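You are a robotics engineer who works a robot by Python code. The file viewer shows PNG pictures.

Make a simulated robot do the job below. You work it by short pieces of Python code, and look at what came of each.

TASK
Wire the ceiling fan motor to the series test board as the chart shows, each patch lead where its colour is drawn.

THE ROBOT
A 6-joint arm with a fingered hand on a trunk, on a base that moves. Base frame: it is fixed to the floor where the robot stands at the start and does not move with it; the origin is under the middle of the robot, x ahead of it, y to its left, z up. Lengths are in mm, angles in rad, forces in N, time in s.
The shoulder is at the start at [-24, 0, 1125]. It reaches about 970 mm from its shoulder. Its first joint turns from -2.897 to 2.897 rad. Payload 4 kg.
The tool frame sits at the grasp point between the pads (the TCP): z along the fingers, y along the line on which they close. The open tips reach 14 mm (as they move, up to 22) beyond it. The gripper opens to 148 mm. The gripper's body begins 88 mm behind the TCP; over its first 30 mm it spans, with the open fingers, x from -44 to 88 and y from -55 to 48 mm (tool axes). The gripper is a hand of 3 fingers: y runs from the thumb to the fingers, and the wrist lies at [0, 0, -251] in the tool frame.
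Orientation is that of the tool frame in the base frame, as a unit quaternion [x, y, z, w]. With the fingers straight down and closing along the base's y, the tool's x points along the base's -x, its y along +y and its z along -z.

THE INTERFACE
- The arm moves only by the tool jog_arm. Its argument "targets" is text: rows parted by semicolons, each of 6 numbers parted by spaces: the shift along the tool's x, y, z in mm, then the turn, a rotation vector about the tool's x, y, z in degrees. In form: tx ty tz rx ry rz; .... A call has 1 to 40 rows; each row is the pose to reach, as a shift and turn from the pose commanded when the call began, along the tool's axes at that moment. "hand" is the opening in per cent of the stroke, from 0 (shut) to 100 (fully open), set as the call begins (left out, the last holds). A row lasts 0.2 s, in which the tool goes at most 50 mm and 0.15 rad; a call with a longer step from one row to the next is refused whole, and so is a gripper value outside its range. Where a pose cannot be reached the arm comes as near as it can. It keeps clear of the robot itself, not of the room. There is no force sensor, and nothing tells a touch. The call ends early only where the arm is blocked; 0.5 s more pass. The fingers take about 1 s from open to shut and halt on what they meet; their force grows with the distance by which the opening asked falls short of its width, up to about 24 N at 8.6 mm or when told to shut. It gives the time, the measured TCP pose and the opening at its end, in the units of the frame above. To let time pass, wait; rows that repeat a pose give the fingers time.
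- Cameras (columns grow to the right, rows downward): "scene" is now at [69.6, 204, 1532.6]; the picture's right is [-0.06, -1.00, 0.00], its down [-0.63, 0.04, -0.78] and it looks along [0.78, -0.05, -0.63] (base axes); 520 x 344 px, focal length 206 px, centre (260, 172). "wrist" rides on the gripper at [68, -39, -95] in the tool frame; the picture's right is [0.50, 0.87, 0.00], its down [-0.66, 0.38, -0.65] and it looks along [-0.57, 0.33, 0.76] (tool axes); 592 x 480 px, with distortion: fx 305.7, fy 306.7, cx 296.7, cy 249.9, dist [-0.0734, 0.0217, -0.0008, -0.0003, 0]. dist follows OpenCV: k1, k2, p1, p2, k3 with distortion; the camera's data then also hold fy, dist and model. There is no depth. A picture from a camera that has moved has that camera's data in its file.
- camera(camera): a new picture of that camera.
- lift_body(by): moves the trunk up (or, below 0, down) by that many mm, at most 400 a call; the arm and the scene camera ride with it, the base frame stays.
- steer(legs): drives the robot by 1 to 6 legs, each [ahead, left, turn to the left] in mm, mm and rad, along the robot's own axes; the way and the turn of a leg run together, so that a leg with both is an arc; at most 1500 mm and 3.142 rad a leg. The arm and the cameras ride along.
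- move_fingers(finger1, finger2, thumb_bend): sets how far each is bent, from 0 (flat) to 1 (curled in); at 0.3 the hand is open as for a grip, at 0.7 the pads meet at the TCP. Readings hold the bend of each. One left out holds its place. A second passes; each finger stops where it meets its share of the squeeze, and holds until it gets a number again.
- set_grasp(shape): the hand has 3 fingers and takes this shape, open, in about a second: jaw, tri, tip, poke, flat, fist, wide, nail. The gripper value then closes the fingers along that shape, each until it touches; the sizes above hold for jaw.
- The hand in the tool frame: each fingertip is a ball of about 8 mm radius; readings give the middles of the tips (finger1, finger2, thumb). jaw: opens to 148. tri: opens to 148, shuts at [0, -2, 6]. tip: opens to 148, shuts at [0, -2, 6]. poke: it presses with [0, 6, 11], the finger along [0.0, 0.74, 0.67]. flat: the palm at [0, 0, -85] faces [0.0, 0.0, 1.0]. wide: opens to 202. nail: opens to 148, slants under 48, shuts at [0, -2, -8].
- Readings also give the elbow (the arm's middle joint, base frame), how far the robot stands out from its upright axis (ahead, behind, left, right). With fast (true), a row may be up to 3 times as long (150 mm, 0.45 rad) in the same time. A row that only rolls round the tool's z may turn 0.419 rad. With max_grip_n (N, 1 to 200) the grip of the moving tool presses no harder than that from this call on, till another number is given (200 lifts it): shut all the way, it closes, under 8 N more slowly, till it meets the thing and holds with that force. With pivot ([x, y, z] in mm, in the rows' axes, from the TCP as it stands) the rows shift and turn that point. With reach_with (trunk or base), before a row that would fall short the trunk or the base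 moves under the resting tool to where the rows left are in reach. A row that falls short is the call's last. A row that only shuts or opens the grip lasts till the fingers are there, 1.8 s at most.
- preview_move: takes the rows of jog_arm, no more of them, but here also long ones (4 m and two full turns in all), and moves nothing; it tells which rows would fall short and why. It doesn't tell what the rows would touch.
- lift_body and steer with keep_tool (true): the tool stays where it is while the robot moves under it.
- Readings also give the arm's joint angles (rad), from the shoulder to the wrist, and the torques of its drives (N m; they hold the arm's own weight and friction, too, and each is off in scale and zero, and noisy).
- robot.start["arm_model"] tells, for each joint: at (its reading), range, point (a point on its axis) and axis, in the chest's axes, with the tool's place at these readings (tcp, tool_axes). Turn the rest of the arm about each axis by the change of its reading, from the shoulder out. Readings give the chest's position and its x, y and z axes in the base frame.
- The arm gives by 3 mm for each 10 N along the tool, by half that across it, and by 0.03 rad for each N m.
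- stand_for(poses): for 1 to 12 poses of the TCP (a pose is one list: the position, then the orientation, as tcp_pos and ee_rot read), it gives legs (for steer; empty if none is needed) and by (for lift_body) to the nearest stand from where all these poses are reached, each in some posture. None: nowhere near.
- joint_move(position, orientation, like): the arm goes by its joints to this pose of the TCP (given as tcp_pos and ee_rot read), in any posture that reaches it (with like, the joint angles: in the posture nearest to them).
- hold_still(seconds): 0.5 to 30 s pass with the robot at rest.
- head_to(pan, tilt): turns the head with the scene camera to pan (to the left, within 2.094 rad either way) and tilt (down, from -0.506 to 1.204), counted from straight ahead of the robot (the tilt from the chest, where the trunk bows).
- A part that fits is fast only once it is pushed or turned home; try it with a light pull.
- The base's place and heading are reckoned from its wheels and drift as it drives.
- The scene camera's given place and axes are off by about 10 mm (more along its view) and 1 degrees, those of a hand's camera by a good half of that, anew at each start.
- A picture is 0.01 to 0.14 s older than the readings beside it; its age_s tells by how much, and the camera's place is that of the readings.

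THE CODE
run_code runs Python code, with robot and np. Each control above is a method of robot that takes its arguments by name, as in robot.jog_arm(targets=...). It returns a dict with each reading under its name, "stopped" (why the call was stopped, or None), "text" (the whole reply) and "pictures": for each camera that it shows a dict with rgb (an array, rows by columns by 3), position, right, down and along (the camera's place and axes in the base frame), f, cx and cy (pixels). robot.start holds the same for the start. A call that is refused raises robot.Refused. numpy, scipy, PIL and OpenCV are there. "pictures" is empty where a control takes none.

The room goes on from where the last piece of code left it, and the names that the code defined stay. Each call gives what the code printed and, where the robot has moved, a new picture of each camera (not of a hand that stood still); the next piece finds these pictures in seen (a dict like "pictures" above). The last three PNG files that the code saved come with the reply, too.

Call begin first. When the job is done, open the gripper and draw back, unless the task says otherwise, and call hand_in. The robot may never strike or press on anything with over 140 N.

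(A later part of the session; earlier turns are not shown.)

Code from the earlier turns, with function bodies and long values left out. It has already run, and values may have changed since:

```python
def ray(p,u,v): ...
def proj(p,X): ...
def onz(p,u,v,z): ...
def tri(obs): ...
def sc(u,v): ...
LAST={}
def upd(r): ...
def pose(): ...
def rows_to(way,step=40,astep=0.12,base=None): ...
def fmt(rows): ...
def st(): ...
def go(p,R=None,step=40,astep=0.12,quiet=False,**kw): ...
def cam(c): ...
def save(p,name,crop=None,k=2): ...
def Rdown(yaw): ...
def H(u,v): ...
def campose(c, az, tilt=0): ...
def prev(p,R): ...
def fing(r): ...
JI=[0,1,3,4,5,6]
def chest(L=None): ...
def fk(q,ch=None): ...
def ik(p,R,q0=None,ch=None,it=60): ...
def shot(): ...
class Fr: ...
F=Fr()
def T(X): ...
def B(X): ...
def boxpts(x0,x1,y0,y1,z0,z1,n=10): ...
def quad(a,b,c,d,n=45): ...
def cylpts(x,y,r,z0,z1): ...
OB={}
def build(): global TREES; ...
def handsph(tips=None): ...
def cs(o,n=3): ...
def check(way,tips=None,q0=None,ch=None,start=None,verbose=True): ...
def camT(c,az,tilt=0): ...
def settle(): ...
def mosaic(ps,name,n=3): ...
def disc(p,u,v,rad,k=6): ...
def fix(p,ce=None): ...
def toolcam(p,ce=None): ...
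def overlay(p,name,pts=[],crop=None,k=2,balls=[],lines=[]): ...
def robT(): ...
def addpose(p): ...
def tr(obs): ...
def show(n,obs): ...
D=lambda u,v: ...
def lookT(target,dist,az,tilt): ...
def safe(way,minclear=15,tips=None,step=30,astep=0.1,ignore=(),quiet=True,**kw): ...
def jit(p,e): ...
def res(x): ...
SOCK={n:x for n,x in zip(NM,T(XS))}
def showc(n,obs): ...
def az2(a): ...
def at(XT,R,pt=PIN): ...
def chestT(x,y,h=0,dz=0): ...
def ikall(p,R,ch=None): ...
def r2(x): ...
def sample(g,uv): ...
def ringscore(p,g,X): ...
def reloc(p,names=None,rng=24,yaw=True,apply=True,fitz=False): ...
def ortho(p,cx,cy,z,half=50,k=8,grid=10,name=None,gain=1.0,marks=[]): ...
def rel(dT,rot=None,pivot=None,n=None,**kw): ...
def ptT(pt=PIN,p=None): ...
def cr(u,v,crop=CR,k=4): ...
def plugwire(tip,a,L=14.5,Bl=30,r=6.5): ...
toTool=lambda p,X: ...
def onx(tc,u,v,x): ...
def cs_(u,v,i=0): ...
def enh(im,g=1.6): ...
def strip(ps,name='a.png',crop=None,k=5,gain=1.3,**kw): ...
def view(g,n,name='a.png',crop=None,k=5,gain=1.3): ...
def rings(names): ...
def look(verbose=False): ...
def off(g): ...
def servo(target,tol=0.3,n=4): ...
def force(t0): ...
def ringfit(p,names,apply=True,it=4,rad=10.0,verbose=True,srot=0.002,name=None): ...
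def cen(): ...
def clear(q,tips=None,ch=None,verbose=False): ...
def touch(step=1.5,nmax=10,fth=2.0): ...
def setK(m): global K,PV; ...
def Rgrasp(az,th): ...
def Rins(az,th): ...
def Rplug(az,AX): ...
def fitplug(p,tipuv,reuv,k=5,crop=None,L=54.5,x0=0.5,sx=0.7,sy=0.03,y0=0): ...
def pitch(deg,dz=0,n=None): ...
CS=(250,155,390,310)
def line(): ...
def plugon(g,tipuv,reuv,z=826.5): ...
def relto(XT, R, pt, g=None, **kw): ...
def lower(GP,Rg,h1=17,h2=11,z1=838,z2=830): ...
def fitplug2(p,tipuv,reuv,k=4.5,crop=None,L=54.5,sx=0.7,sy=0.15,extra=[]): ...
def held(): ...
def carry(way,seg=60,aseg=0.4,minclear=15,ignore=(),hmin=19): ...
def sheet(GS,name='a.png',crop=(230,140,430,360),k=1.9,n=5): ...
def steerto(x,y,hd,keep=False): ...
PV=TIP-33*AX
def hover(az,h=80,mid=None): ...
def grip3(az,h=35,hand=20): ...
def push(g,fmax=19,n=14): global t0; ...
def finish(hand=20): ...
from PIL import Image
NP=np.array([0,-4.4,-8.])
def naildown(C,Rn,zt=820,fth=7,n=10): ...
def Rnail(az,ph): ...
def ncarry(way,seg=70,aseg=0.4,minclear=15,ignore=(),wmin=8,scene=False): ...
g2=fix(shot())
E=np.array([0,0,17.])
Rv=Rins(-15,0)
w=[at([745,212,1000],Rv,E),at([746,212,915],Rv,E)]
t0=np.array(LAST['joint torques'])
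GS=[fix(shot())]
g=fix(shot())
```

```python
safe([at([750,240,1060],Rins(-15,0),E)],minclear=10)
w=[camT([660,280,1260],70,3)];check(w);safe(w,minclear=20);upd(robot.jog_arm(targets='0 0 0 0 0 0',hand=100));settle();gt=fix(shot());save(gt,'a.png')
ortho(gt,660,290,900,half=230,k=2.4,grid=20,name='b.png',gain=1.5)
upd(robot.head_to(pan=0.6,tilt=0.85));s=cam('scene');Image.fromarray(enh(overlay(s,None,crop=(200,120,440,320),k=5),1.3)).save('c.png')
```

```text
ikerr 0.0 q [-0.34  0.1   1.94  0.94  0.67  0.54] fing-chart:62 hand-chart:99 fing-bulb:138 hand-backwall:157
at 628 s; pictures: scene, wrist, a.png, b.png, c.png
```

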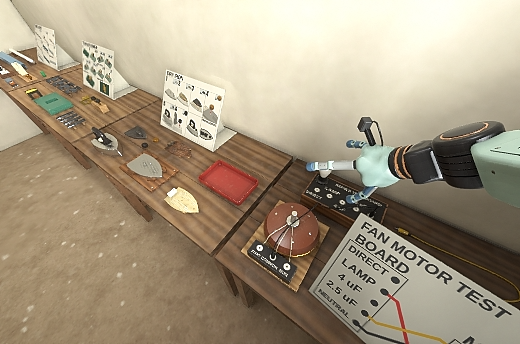

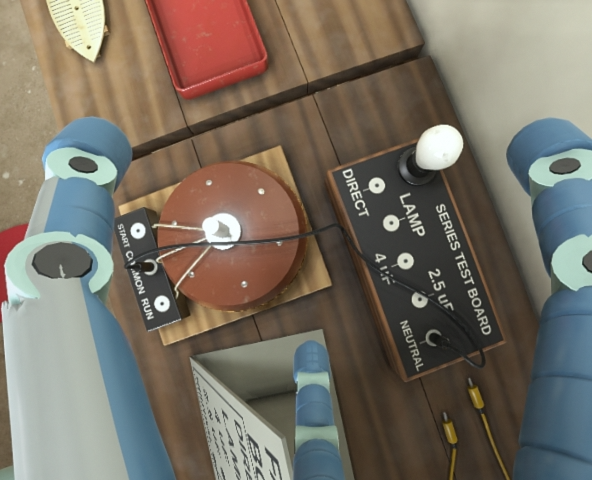

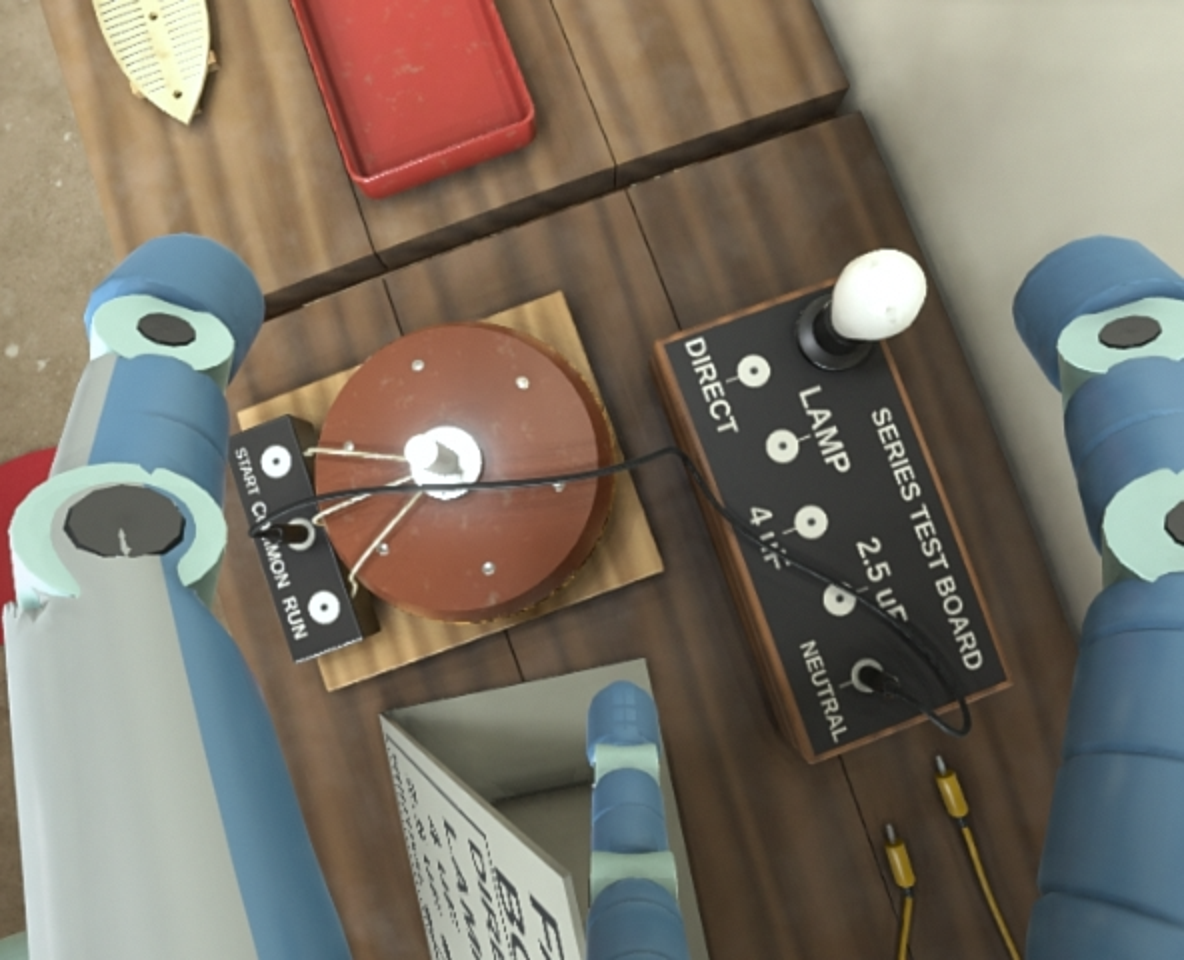

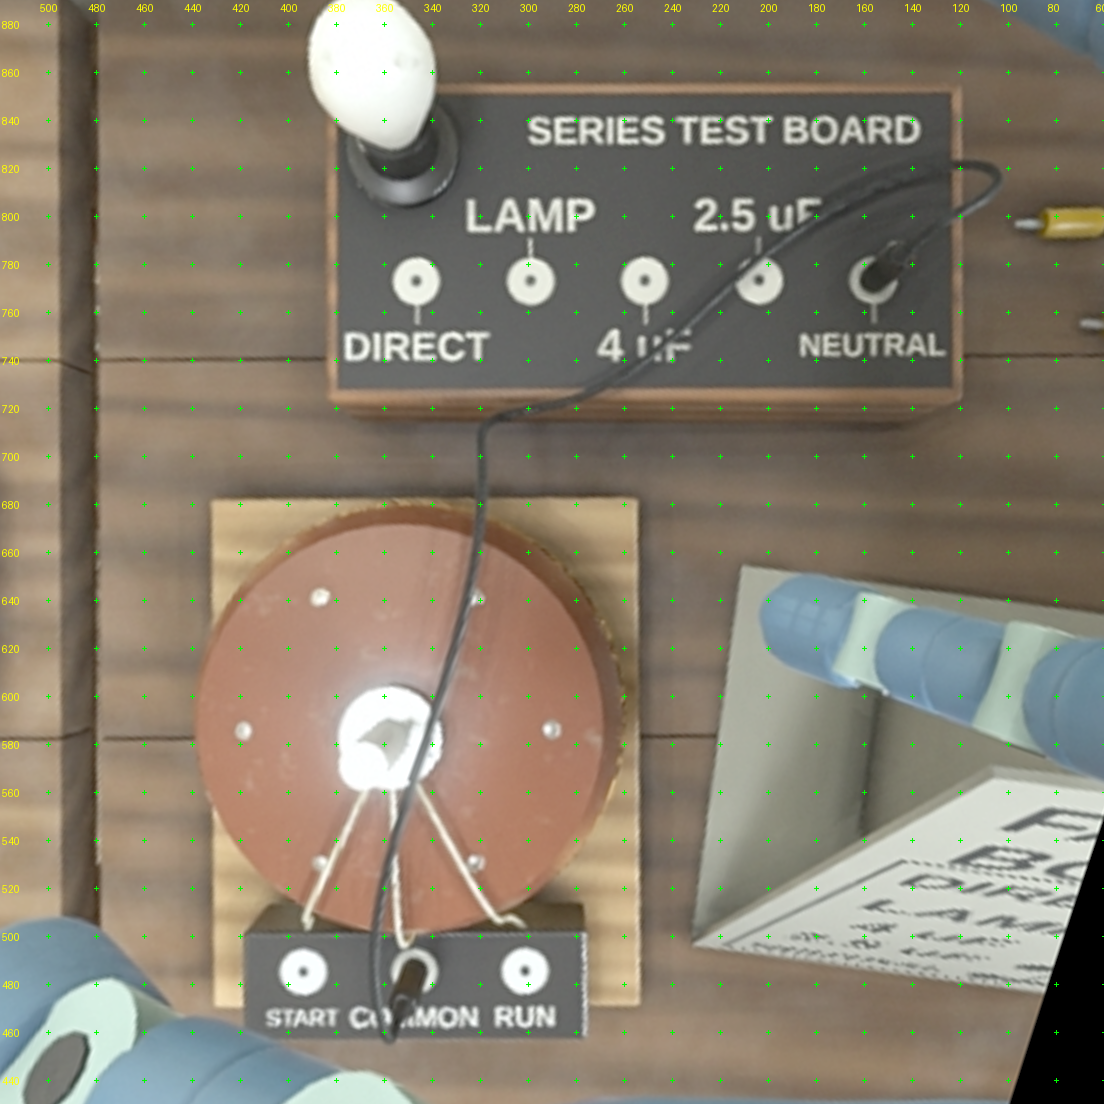

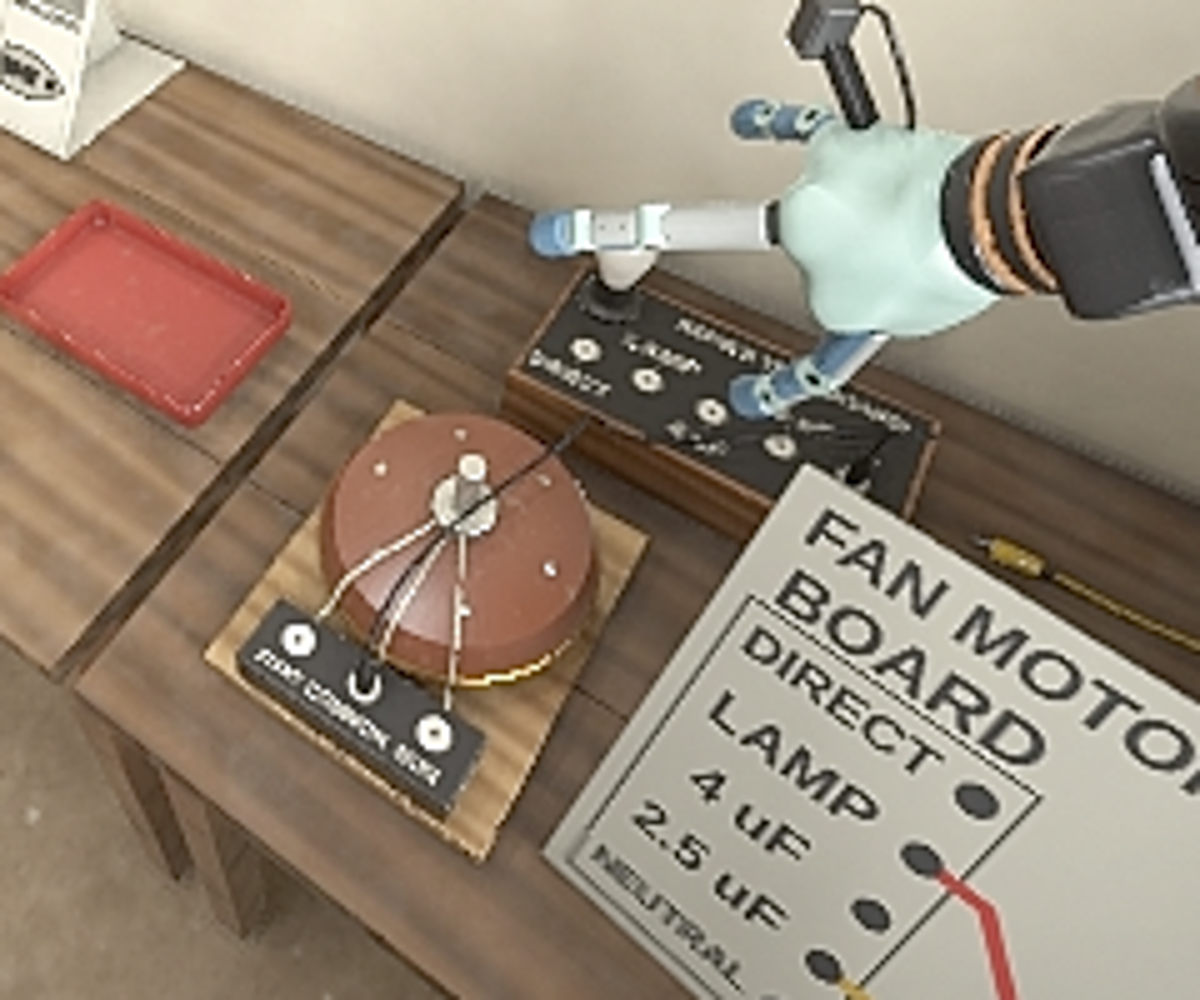

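```python
upd(robot.jog_arm(targets='0 0 0 0 0 0',hand=1,max_grip_n=5));settle()
Rv=Rins(-15,0)
w=[at([750,255,1040],Rv,E),at([768,260,915],Rv,E)];check(w+[at([768,260,884],Rv,E),at([735,205,884],Rv,E),at([715,185,884],Rv,E)]);safe(w,minclear=5);settle();g=fix(shot());ringfit(g,['4uF','LAMP','DIRECT']);print(ptT(E,g))
relto([768,260,890],Rv,E,g);settle();g=fix(shot());ringfit(g,['LAMP','DIRECT']);relto([768,260,882],Rv,E,g);settle();GS=[fix(shot())];t0=np.array(LAST['joint torques']);print(ptT(E,GS[-1]))
for d in ([-10,-14,0],[-10,-14,0],[-8,-14,0],[-8,-14,0],[-10,-10,-2],[-10,-5,-4]):
    rel(d,n=2);GS.append(fix(shot()));print(ptT(E,GS[-1]).round(1),force(t0))
settle();rel([0,0,25],n=4);settle();GS.append(fix(shot()));rel([10,30,60]);settle();g=fix(shot());GS.append(g)
sheet(GS,crop=(140,0,460,330),k=1.5,n=3);ortho(g,760,230,884,half=100,k=5,grid=10,name='b.png',gain=1.5)
```

```text
ikerr 0.0 q [-0.36  0.63  1.61 -0.07  0.78  0.68] fing-board:4 fing-plugN:18 fing-bulb:36 hand-bulb:47
ringfit n 104 shift [0.55 0.49 0.62] rot [ 0.03 -0.01  0.02] med 0.20 px
[768.745 254.612 914.269]
ringfit n 86 shift [ 0.19  0.63 -0.2 ] rot [ 0.02 -0.01 -0.04] med 0.22 px
[767.731 260.309 882.202]
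[758.6 245.8 882.6] [-0.3  0.1  1.2]
[747.9 232.3 883.7] [-0.1  0.3  1.7]
[739.9 220.3 882.3] [-0.5  0.3  3. ]
[731.  206.5 883.7] [-0.5  0.1  4.1]
[721.5 196.8 881.5] [-0.1  0.9  4.8]
[711.7 189.2 876.9] [-0.3  0.4  5. ]
at 650 s; pictures: scene, wrist, a.png, b.png
```

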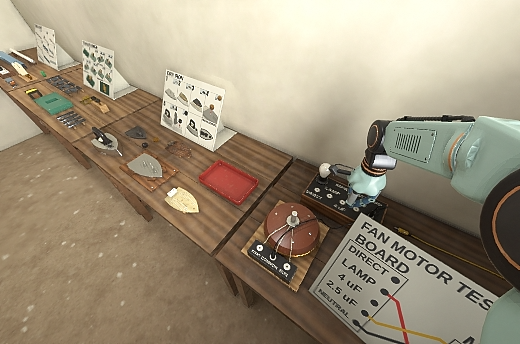

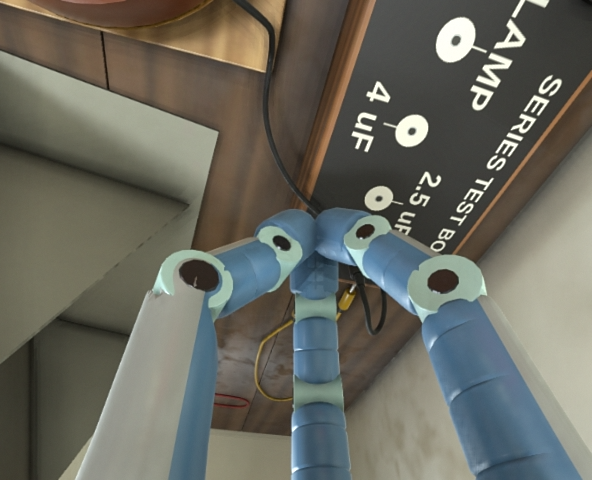

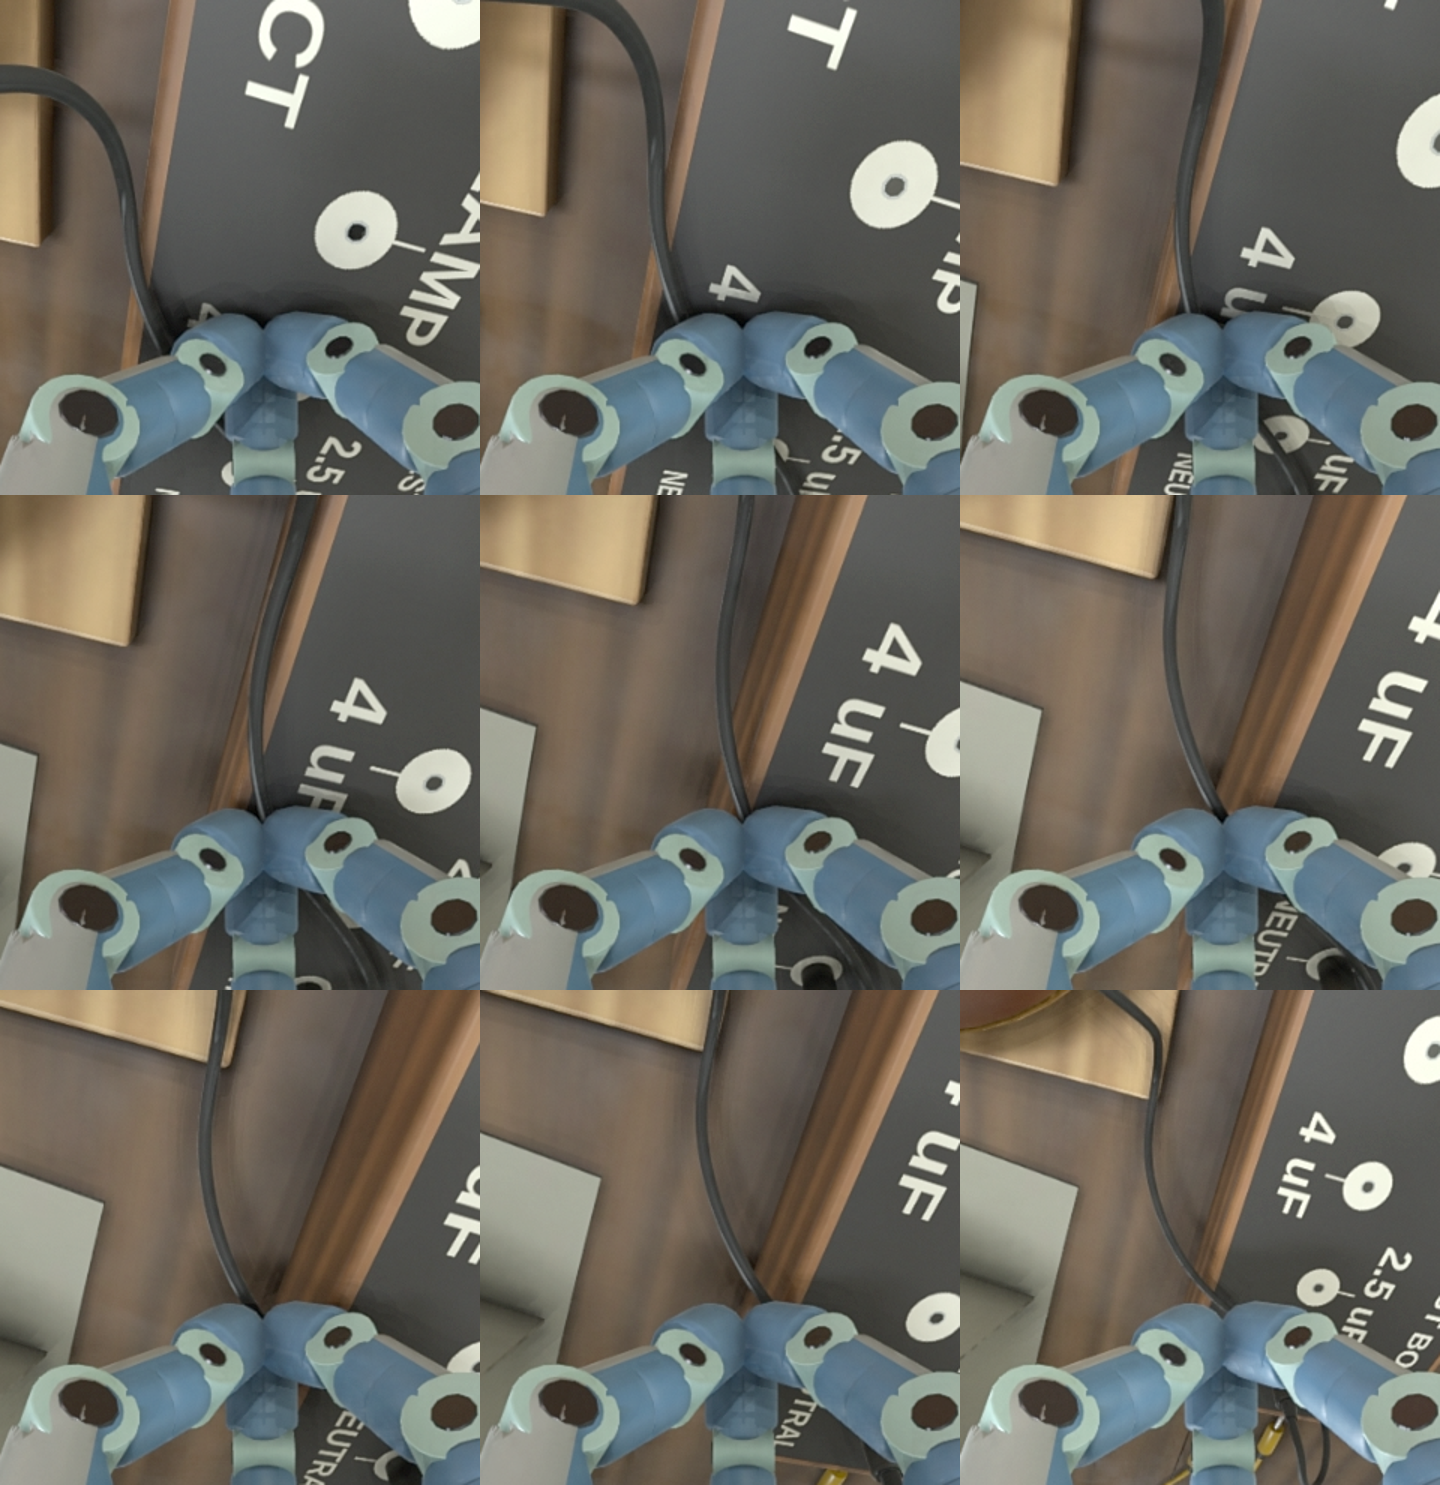

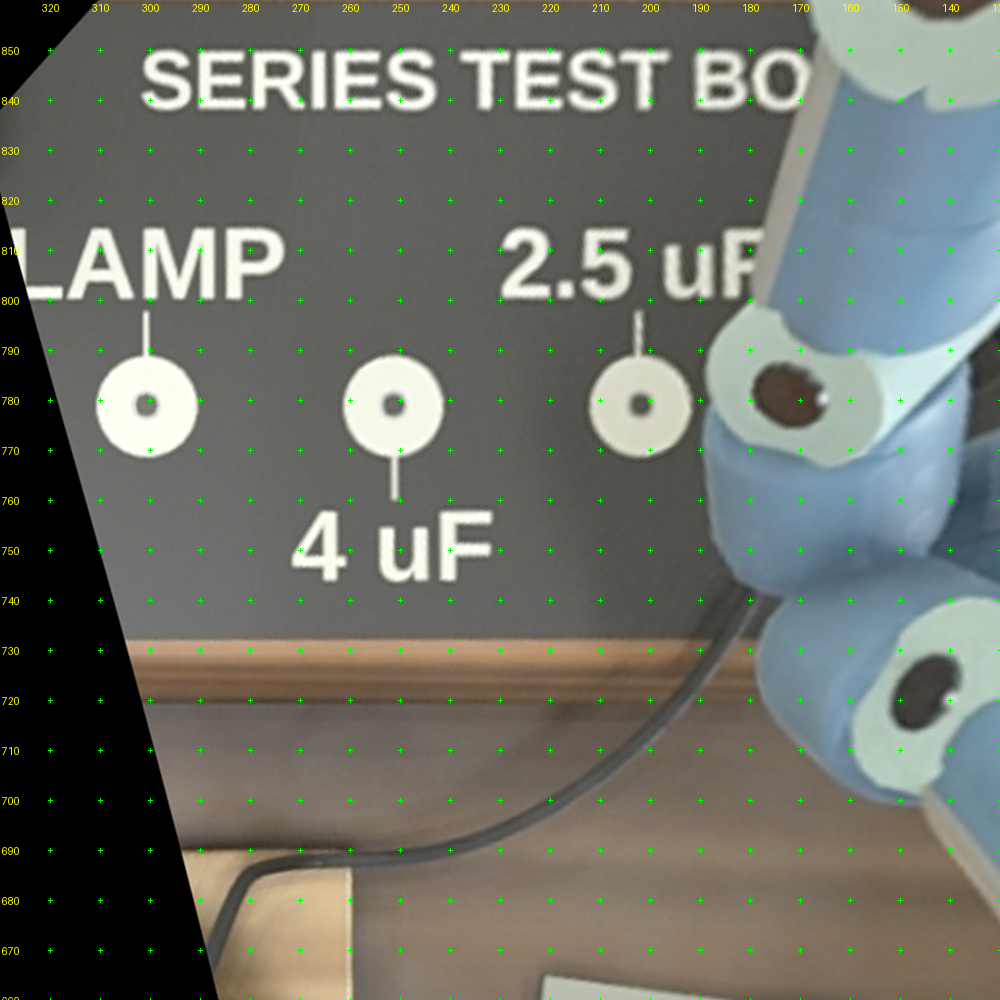

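```python
setK(0);F.t[2]=0
TK=[[11,6.4,6],[-11,6.4,6],[0,-16,6]]
def tipm(th,s=35): 
    a=np.array([0,-np.sin(np.radians(th)),np.cos(np.radians(th))]);return np.array([0,6.4,8])+s*a,a
GP=np.array([829,31.5,826.5]);Rg=Rgrasp(90.5,40)
for base in ((222,-15,0),(224,-56,0),(224,60,0),(224,120,0),(224,180,0)):
    ch=chestT(*base);print(base)
    p,R=at(GP,Rg,PV)
    for q in ikall(p,R,ch): print('  pick',q[JI].round(2),cs([x for x in clear(q,TK,ch) if x[1:]!=('fing','table')]))
    for azi in (-57,-45,-30):
        for th in (48,60):
            tp_,a_=tipm(th);p,R=at(SOCK['2.5uF']-[0,0,5],Rins(azi,th),tp_)
            for q in ikall(p,R,ch)[:1]: print('  ins',azi,th,q[JI].round(2),cs(clear(q,TK,ch),4))
```

```text
(222, -15, 0)
  pick [0.23 1.14 1.03 0.92 1.29 0.85] arm-chart:32 hand-backwall:34 hand-table:48
  pick [ 0.23  1.14  1.03 -2.22 -1.29 -2.29] arm-chart:32 hand-backwall:35 hand-table:48
  ins -57 48 [-0.67  0.9   1.33 -1.02  1.19  2.27] fing-board:7 hand-bulb:12 fing-plugN:31 hand-board:46
  ins -57 60 [-0.72  1.    1.29 -1.17  1.34  2.38] fing-board:-5 hand-bulb:14 hand-board:22 arm-motor:31
  ins -45 48 [-0.67  0.81  1.53 -1.19  1.02  2.29] fing-board:7 fing-plugN:29 hand-bulb:41 hand-board:46
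  ins -45 60 [-0.72  0.9   1.52 -1.36  1.18  2.46] fing-board:-6 arm-motor:5 hand-motor:5 hand-board:21
  ins -30 48 [-0.65  0.72  1.74  1.69 -0.83 -0.79] fing-board:7 fing-plugN:24 arm-chart:39 hand-motor:40
  ins -30 60 [-0.7   0.8   1.76  1.48 -1.02 -0.56] fing-board:-5 arm-motor:9 hand-motor:9 hand-board:24
(224, -56, 0)
  pick [0.17 1.11 1.09 0.95 1.23 0.85] hand-backwall:34 arm-chart:41 hand-table:48
  pick [ 0.17  1.11  1.09 -2.19 -1.23 -2.29] hand-backwall:34 arm-chart:41 hand-table:48
  ins -57 48 [-0.72  0.97  1.2  -0.98  1.26  2.23] fing-board:7 hand-bulb:12 fing-plugN:31 hand-board:46
  ins -57 60 [-0.77  1.07  1.14 -1.13  1.41  2.32] fing-board:-5 hand-bulb:14 hand-board:22 arm-motor:31
  ins -45 48 [-0.73  0.87  1.41 -1.13  1.08  2.25] fing-board:7 fing-plugN:29 hand-bulb:41 hand-board:46
  ins -45 60 [-0.77  0.96  1.39 -1.3   1.23  2.4 ] fing-board:-6 arm-motor:5 hand-motor:5 hand-board:21
  ins -30 48 [-0.71  0.77  1.64 -1.37  0.88  2.29] fing-board:7 fing-plugN:24 arm-chart:36 hand-motor:40
  ins -30 60 [-0.76  0.85  1.66 -1.57  1.06  2.51] fing-board:-5 arm-motor:9 hand-motor:9 hand-board:24
(224, 60, 0)
  pick [0.34 1.21 0.88 0.86 1.41 0.86] arm-chart:12 hand-backwall:34 hand-table:48
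  pick [ 0.34  1.21  0.88 -2.28 -1.41 -2.28] arm-chart:12 hand-backwall:34 hand-table:48
  ins -57 48 [-0.57  0.8   1.55 -1.12  1.07  2.34] fing-board:7 hand-bulb:12 fing-plugN:31 hand-board:46
  ins -57 60 [-0.62  0.89  1.52 -1.27  1.23  2.48] fing-board:-5 hand-bulb:14 hand-board:22 arm-motor:31
  ins -45 48 [-0.56  0.72  1.72 -1.32  0.92  2.38] fing-board:7 fing-plugN:29 hand-bulb:41 hand-board:46
  ins -45 60 [-0.61  0.81  1.72 -1.49  1.1   2.57] fing-board:-6 arm-motor:5 hand-motor:5 hand-board:21
  ins -30 48 [-0.52  0.64  1.91  1.5  -0.76 -0.67] fing-board:7 fing-plugN:24 hand-motor:40 arm-chart:41
  ins -30 60 [-0.58  0.73  1.94  1.31 -0.98 -0.43] fing-board:-5 arm-motor:9 hand-motor:9 hand-board:24
(224, 120, 0)
  pick [0.42 1.31 0.66 0.82 1.54 0.9 ] arm-chart:-19 hand-backwall:35 hand-table:48
  pick [ 0.42  1.31  0.66 -2.32 -1.54 -2.25] arm-chart:-20 hand-backwall:34 hand-table:48
  ins -57 48 [-0.48  0.74  1.68 -1.21  0.98  2.38] fing-board:7 hand-bulb:12 fing-plugN:31 hand-board:46
  ins -57 60 [-0.53  0.83  1.67 -1.37  1.16  2.55] fing-board:-5 hand-bulb:14 hand-board:22 arm-motor:31
  ins -45 48 [-0.46  0.67  1.84 -1.44  0.85  2.44] fing-board:7 fing-plugN:29 hand-bulb:41 hand-board:46
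  ins -45 60 [-0.51  0.76  1.85 -1.61  1.04  2.65] fing-board:-6 arm-motor:5 hand-motor:5 hand-board:21
  ins -30 48 [-0.41  0.6   2.    1.34 -0.7  -0.58] fing-board:7 fing-plugN:24 hand-motor:40 arm-chart:43
  ins -30 60 [-0.46  0.69  2.04  1.15 -0.96 -0.34] fing-board:-5 arm-motor:9 hand-motor:9 hand-board:24
(224, 180, 0)
  ins -57 48 [-0.37  0.69  1.78 -1.31  0.9   2.42] fing-board:7 hand-bulb:12 fing-plugN:31 hand-board:46
  ins -57 60 [-0.43  0.78  1.78 -1.47  1.09  2.61] fing-board:-5 hand-bulb:14 hand-board:22 arm-motor:31
  ins -45 48 [-0.35  0.63  1.93  1.57 -0.78 -0.64] fing-board:7 fing-plugN:29 hand-bulb:41 hand-board:46
  ins -45 60 [-0.4   0.72  1.95  1.39 -1.   -0.42] fing-board:-6 arm-motor:5 hand-motor:5 hand-board:21
  ins -30 48 [-0.28  0.57  2.08  1.16 -0.66 -0.49] fing-board:7 fing-plugN:24 hand-motor:40 arm-chart:44
  ins -30 60 [-0.33  0.66  2.12  0.99 -0.94 -0.25] fing-board:-5 arm-motor:9 hand-motor:9 hand-board:24
at 650 s; pictures: none, as the robot has not moved
```

```python
upd(robot.jog_arm(targets='0 0 0 0 0 0',hand=20,max_grip_n=10))
w=[at([740,190,1060],Rins(-15,0),PV),at([790,50,1040],Rgrasp(110,75),PV),at([825,25,950],Rgrasp(92,48),PV),at([829,28,865],Rgrasp(90.5,41),PV)]
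check(w);safe(w,minclear=15);settle();g=fix(shot());print(ptT(PV,g));save(g,'a.png');ortho(g,829,30,826.5,half=50,k=9,name='b.png',gain=1.3)
```

```text
ikerr 0.0 q [0.24 1.05 1.08 0.89 1.31 0.88] hand-backwall:35 fing-table:38 arm-chart:62 fing-board:63
[831.892  26.561 864.835]
at 659 s; pictures: scene, wrist, a.png, b.png
```

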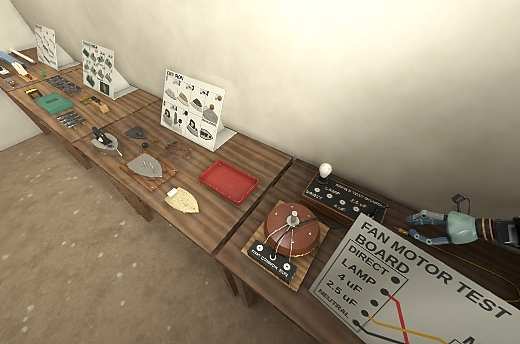

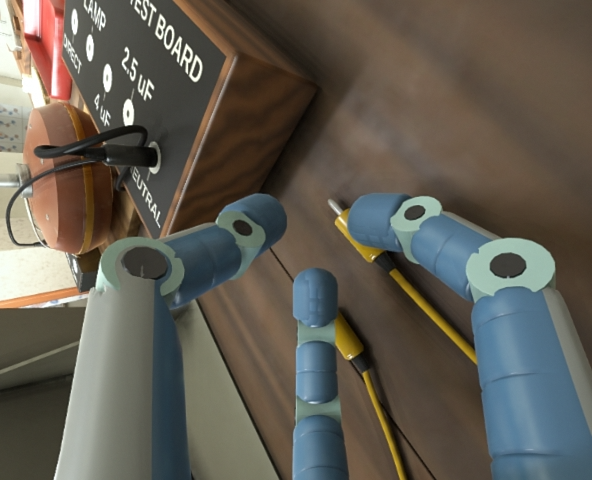

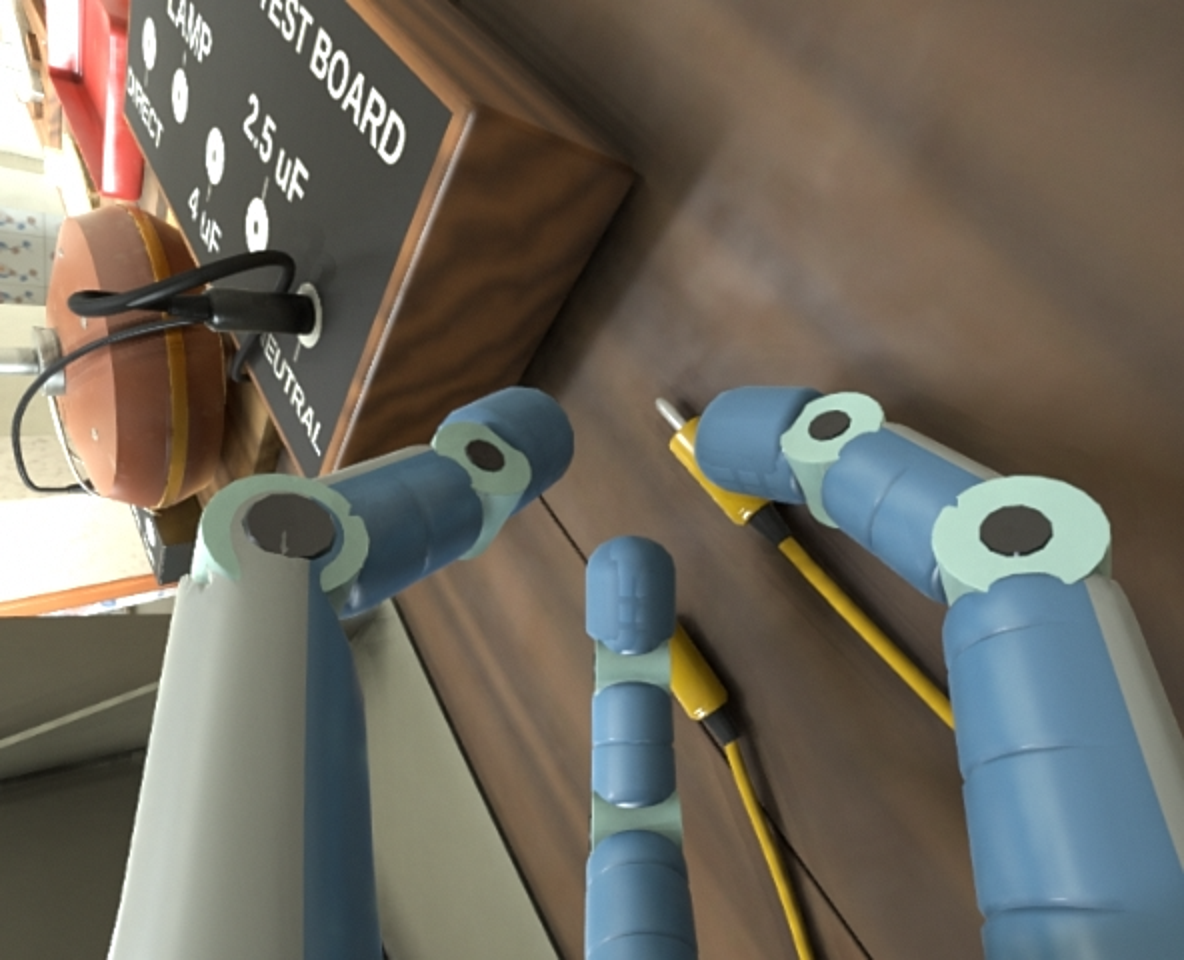

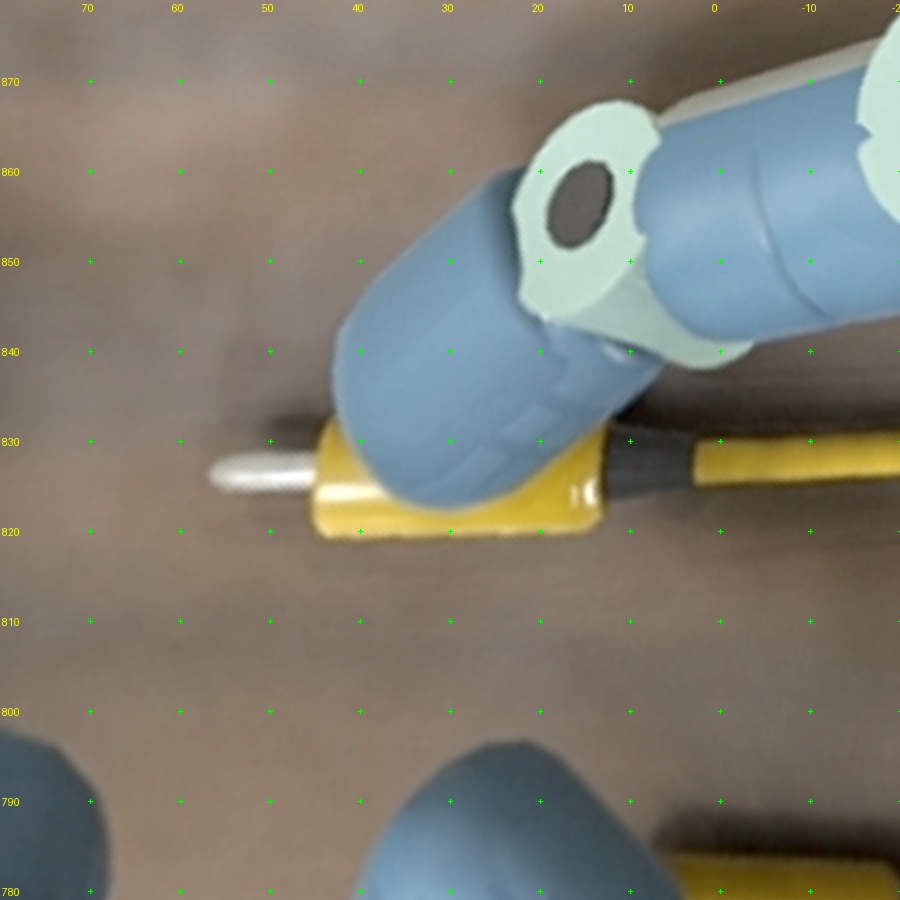

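```python
az=91.3;GP=np.array([826.5,57,826.5])-27*az2(az);Rg=Rgrasp(az,40)
g1=lower(GP,Rg)
strip([g1],crop=(230,140,430,340),k=5)
```

```text
[827.573  28.989 830.027]
[827.7  30.6 830.5] [ 0.1  0.2 -0.4] df 0.0
[825.7  31.2 827.7] [-0.2  0.1 -0.2] df 0.0
[827.1  29.4 827.8] [ 0.4  0.2 -0.1] df 0.0
[827.6  30.  825. ] [-0.1  0.3 -0.1] df 0.0
[825.2  30.5 825.5] [0.4 0.  0.3] df 0.0
[825.7  30.8 825.1] [-0.2 -0.6  1.9] df 2.4
[826.3  30.8 825.5] [ 0.5 -0.9  3.7] df 1.9
[826.3  30.8 825.5] w 16.9 [[13.7, 6.8, 5.3], [-13.4, 6.3, 4.7], [-0.1, -15.5, 6.1]] [0.66, 0.66, 0.65] [-0.24, -23.6, 0.23, -4.95, 0.14, 0.17, 0.1]
[826.987  30.513 824.299]
at 667 s; pictures: scene, wrist, a.png
```

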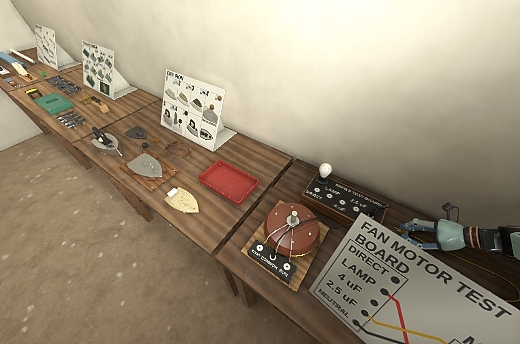

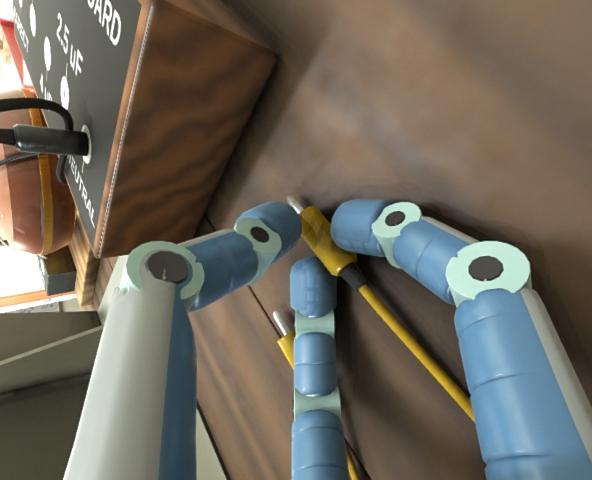

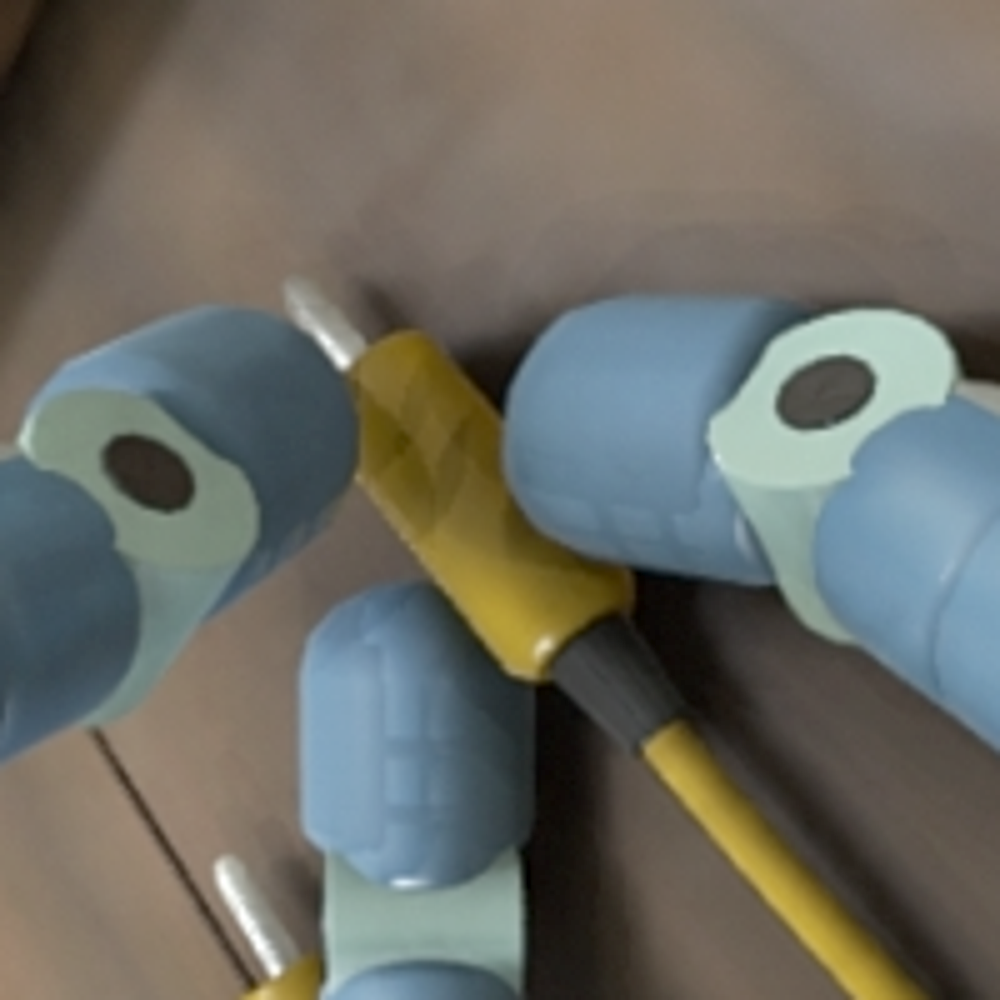

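```python
upd(robot.jog_arm(targets='0 0 0 0 0 0',max_grip_n=20));upd(robot.move_fingers(finger1=0.8,finger2=0.8));line();g2=fix(shot())
rel([0,0,20],n=3);settle();line();g3=fix(shot());print(held())
strip([g2,g3],k=4.5)
```

```text
[826.   32.1 822.3] w 8.9 [[11.9, 3.2, 4.2], [-11.4, 4.0, 3.6], [-0.1, -15.5, 6.1]] [0.68, 0.69, 0.65] [0.6, -25.9, 0.2, -6.11, 0.63, 0.58, 0.09]
[825.7  32.3 842.8] w 9.0 [[11.9, 3.2, 4.2], [-11.4, 4.0, 3.6], [-0.1, -15.5, 6.1]] [0.68, 0.69, 0.65] [0.67, -25.49, 0.33, -6.25, 0.65, 0.58, 0.07]
23.321449354617734
at 670 s; pictures: scene, wrist, a.png
```

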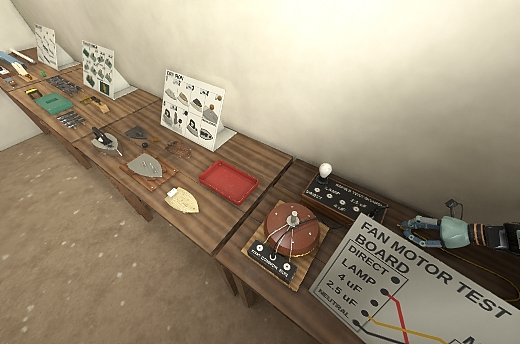

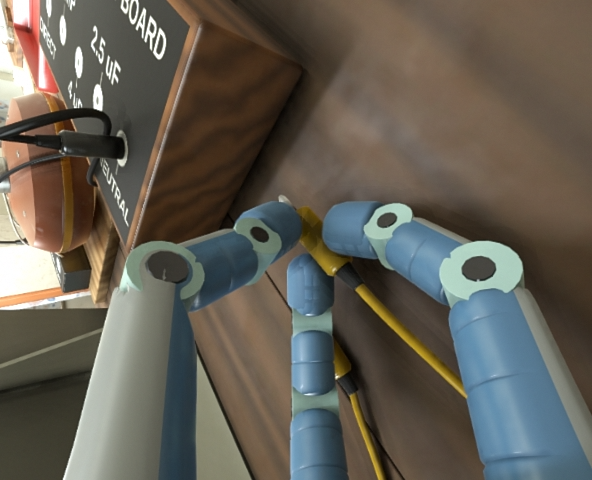

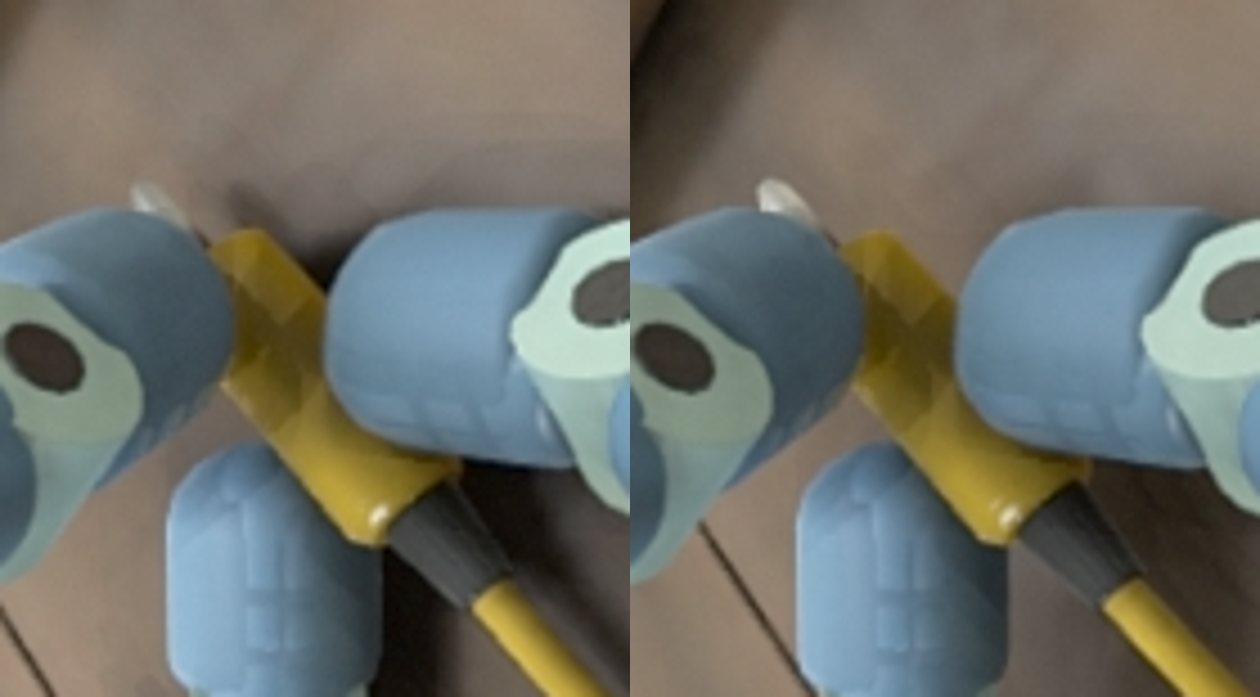

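```python
TIP,AX=fitplug2(g3,(765-630,183),(1122-630,595))
OB['plugN']=np.vstack([cylpts(780,150,7,882,930),cylpts(783,148,4,930,975)]);build()
W=[at([810,40,890],Rgrasp(103,55),PV),at([765,70,950],Rgrasp(124,85),PV),at([738,140,965],Rgrasp(133,110),PV),at([755,205,955],Rgrasp(133,136),PV)]
GS=carry(W,seg=90,aseg=0.6,minclear=12);line()
sheet(GS,k=1.5)
```

```text
tip [ -0.091 -17.689  30.91 ] axis [-0.01  -0.683  0.73 ] theta 43.1 skew -0.6 res [-0.  -0.   0.   0.   0.  -0.1] dist [12.  12.  15.4] pinch 34.3 from tip
ikerr 0.0 q [-0.7   0.69  1.6  -1.09  1.07  2.24] fing-plugN:13 hand-chart:31 fing-table:38 hand-backwall:40
[805.  68. 890.] 23.3 | [776.  79. 910.] 23.3 | [753.  90. 937.] 23.3 | [722. 152. 941.] 23.3 | [755. 208. 927.] 23.3 | 
[757.6 205.6 955.3] w 9.0 [[11.9, 3.2, 4.2], [-11.4, 4.0, 3.6], [-0.1, -15.5, 6.1]] [0.68, 0.69, 0.65] [-1.72, -21.99, 0.23, -6.19, -0.54, 0.46, 0.03]
at 679 s; pictures: scene, wrist, a.png
```

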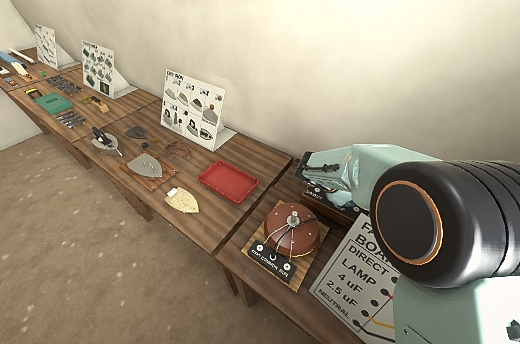

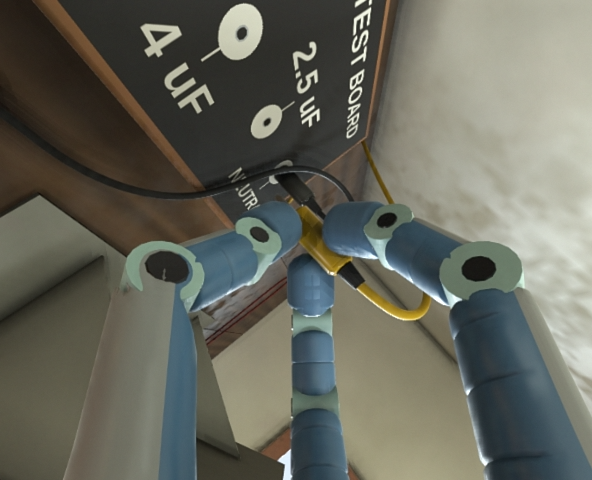

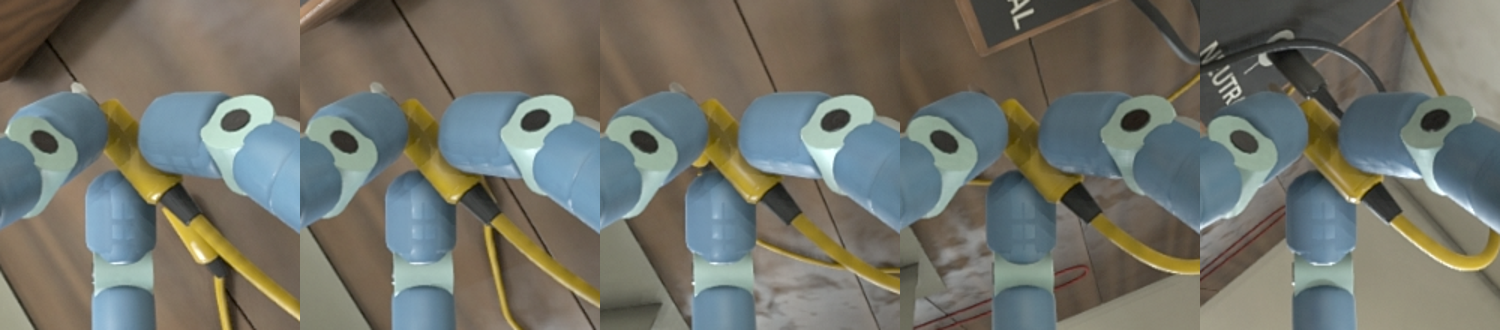

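```python
RN=['2.5uF','4uF','LAMP'];N_='2.5uF';settle();g=look(True)
Image.fromarray(enh(np.hstack([overlay(g,None,crop=CS,k=4.5),overlay(g,None,crop=CS,k=4.5,lines=plugwire(g['tcp']+g['R'].apply(TIP),g['R'].apply(AX)))]),1.5)).save('a.png')
```

```text
ringfit n 110 shift [-0.99  0.26  0.93] rot [ 0.05 -0.01  0.01] med 0.23 px
at 679 s; pictures: scene, wrist, a.png
```

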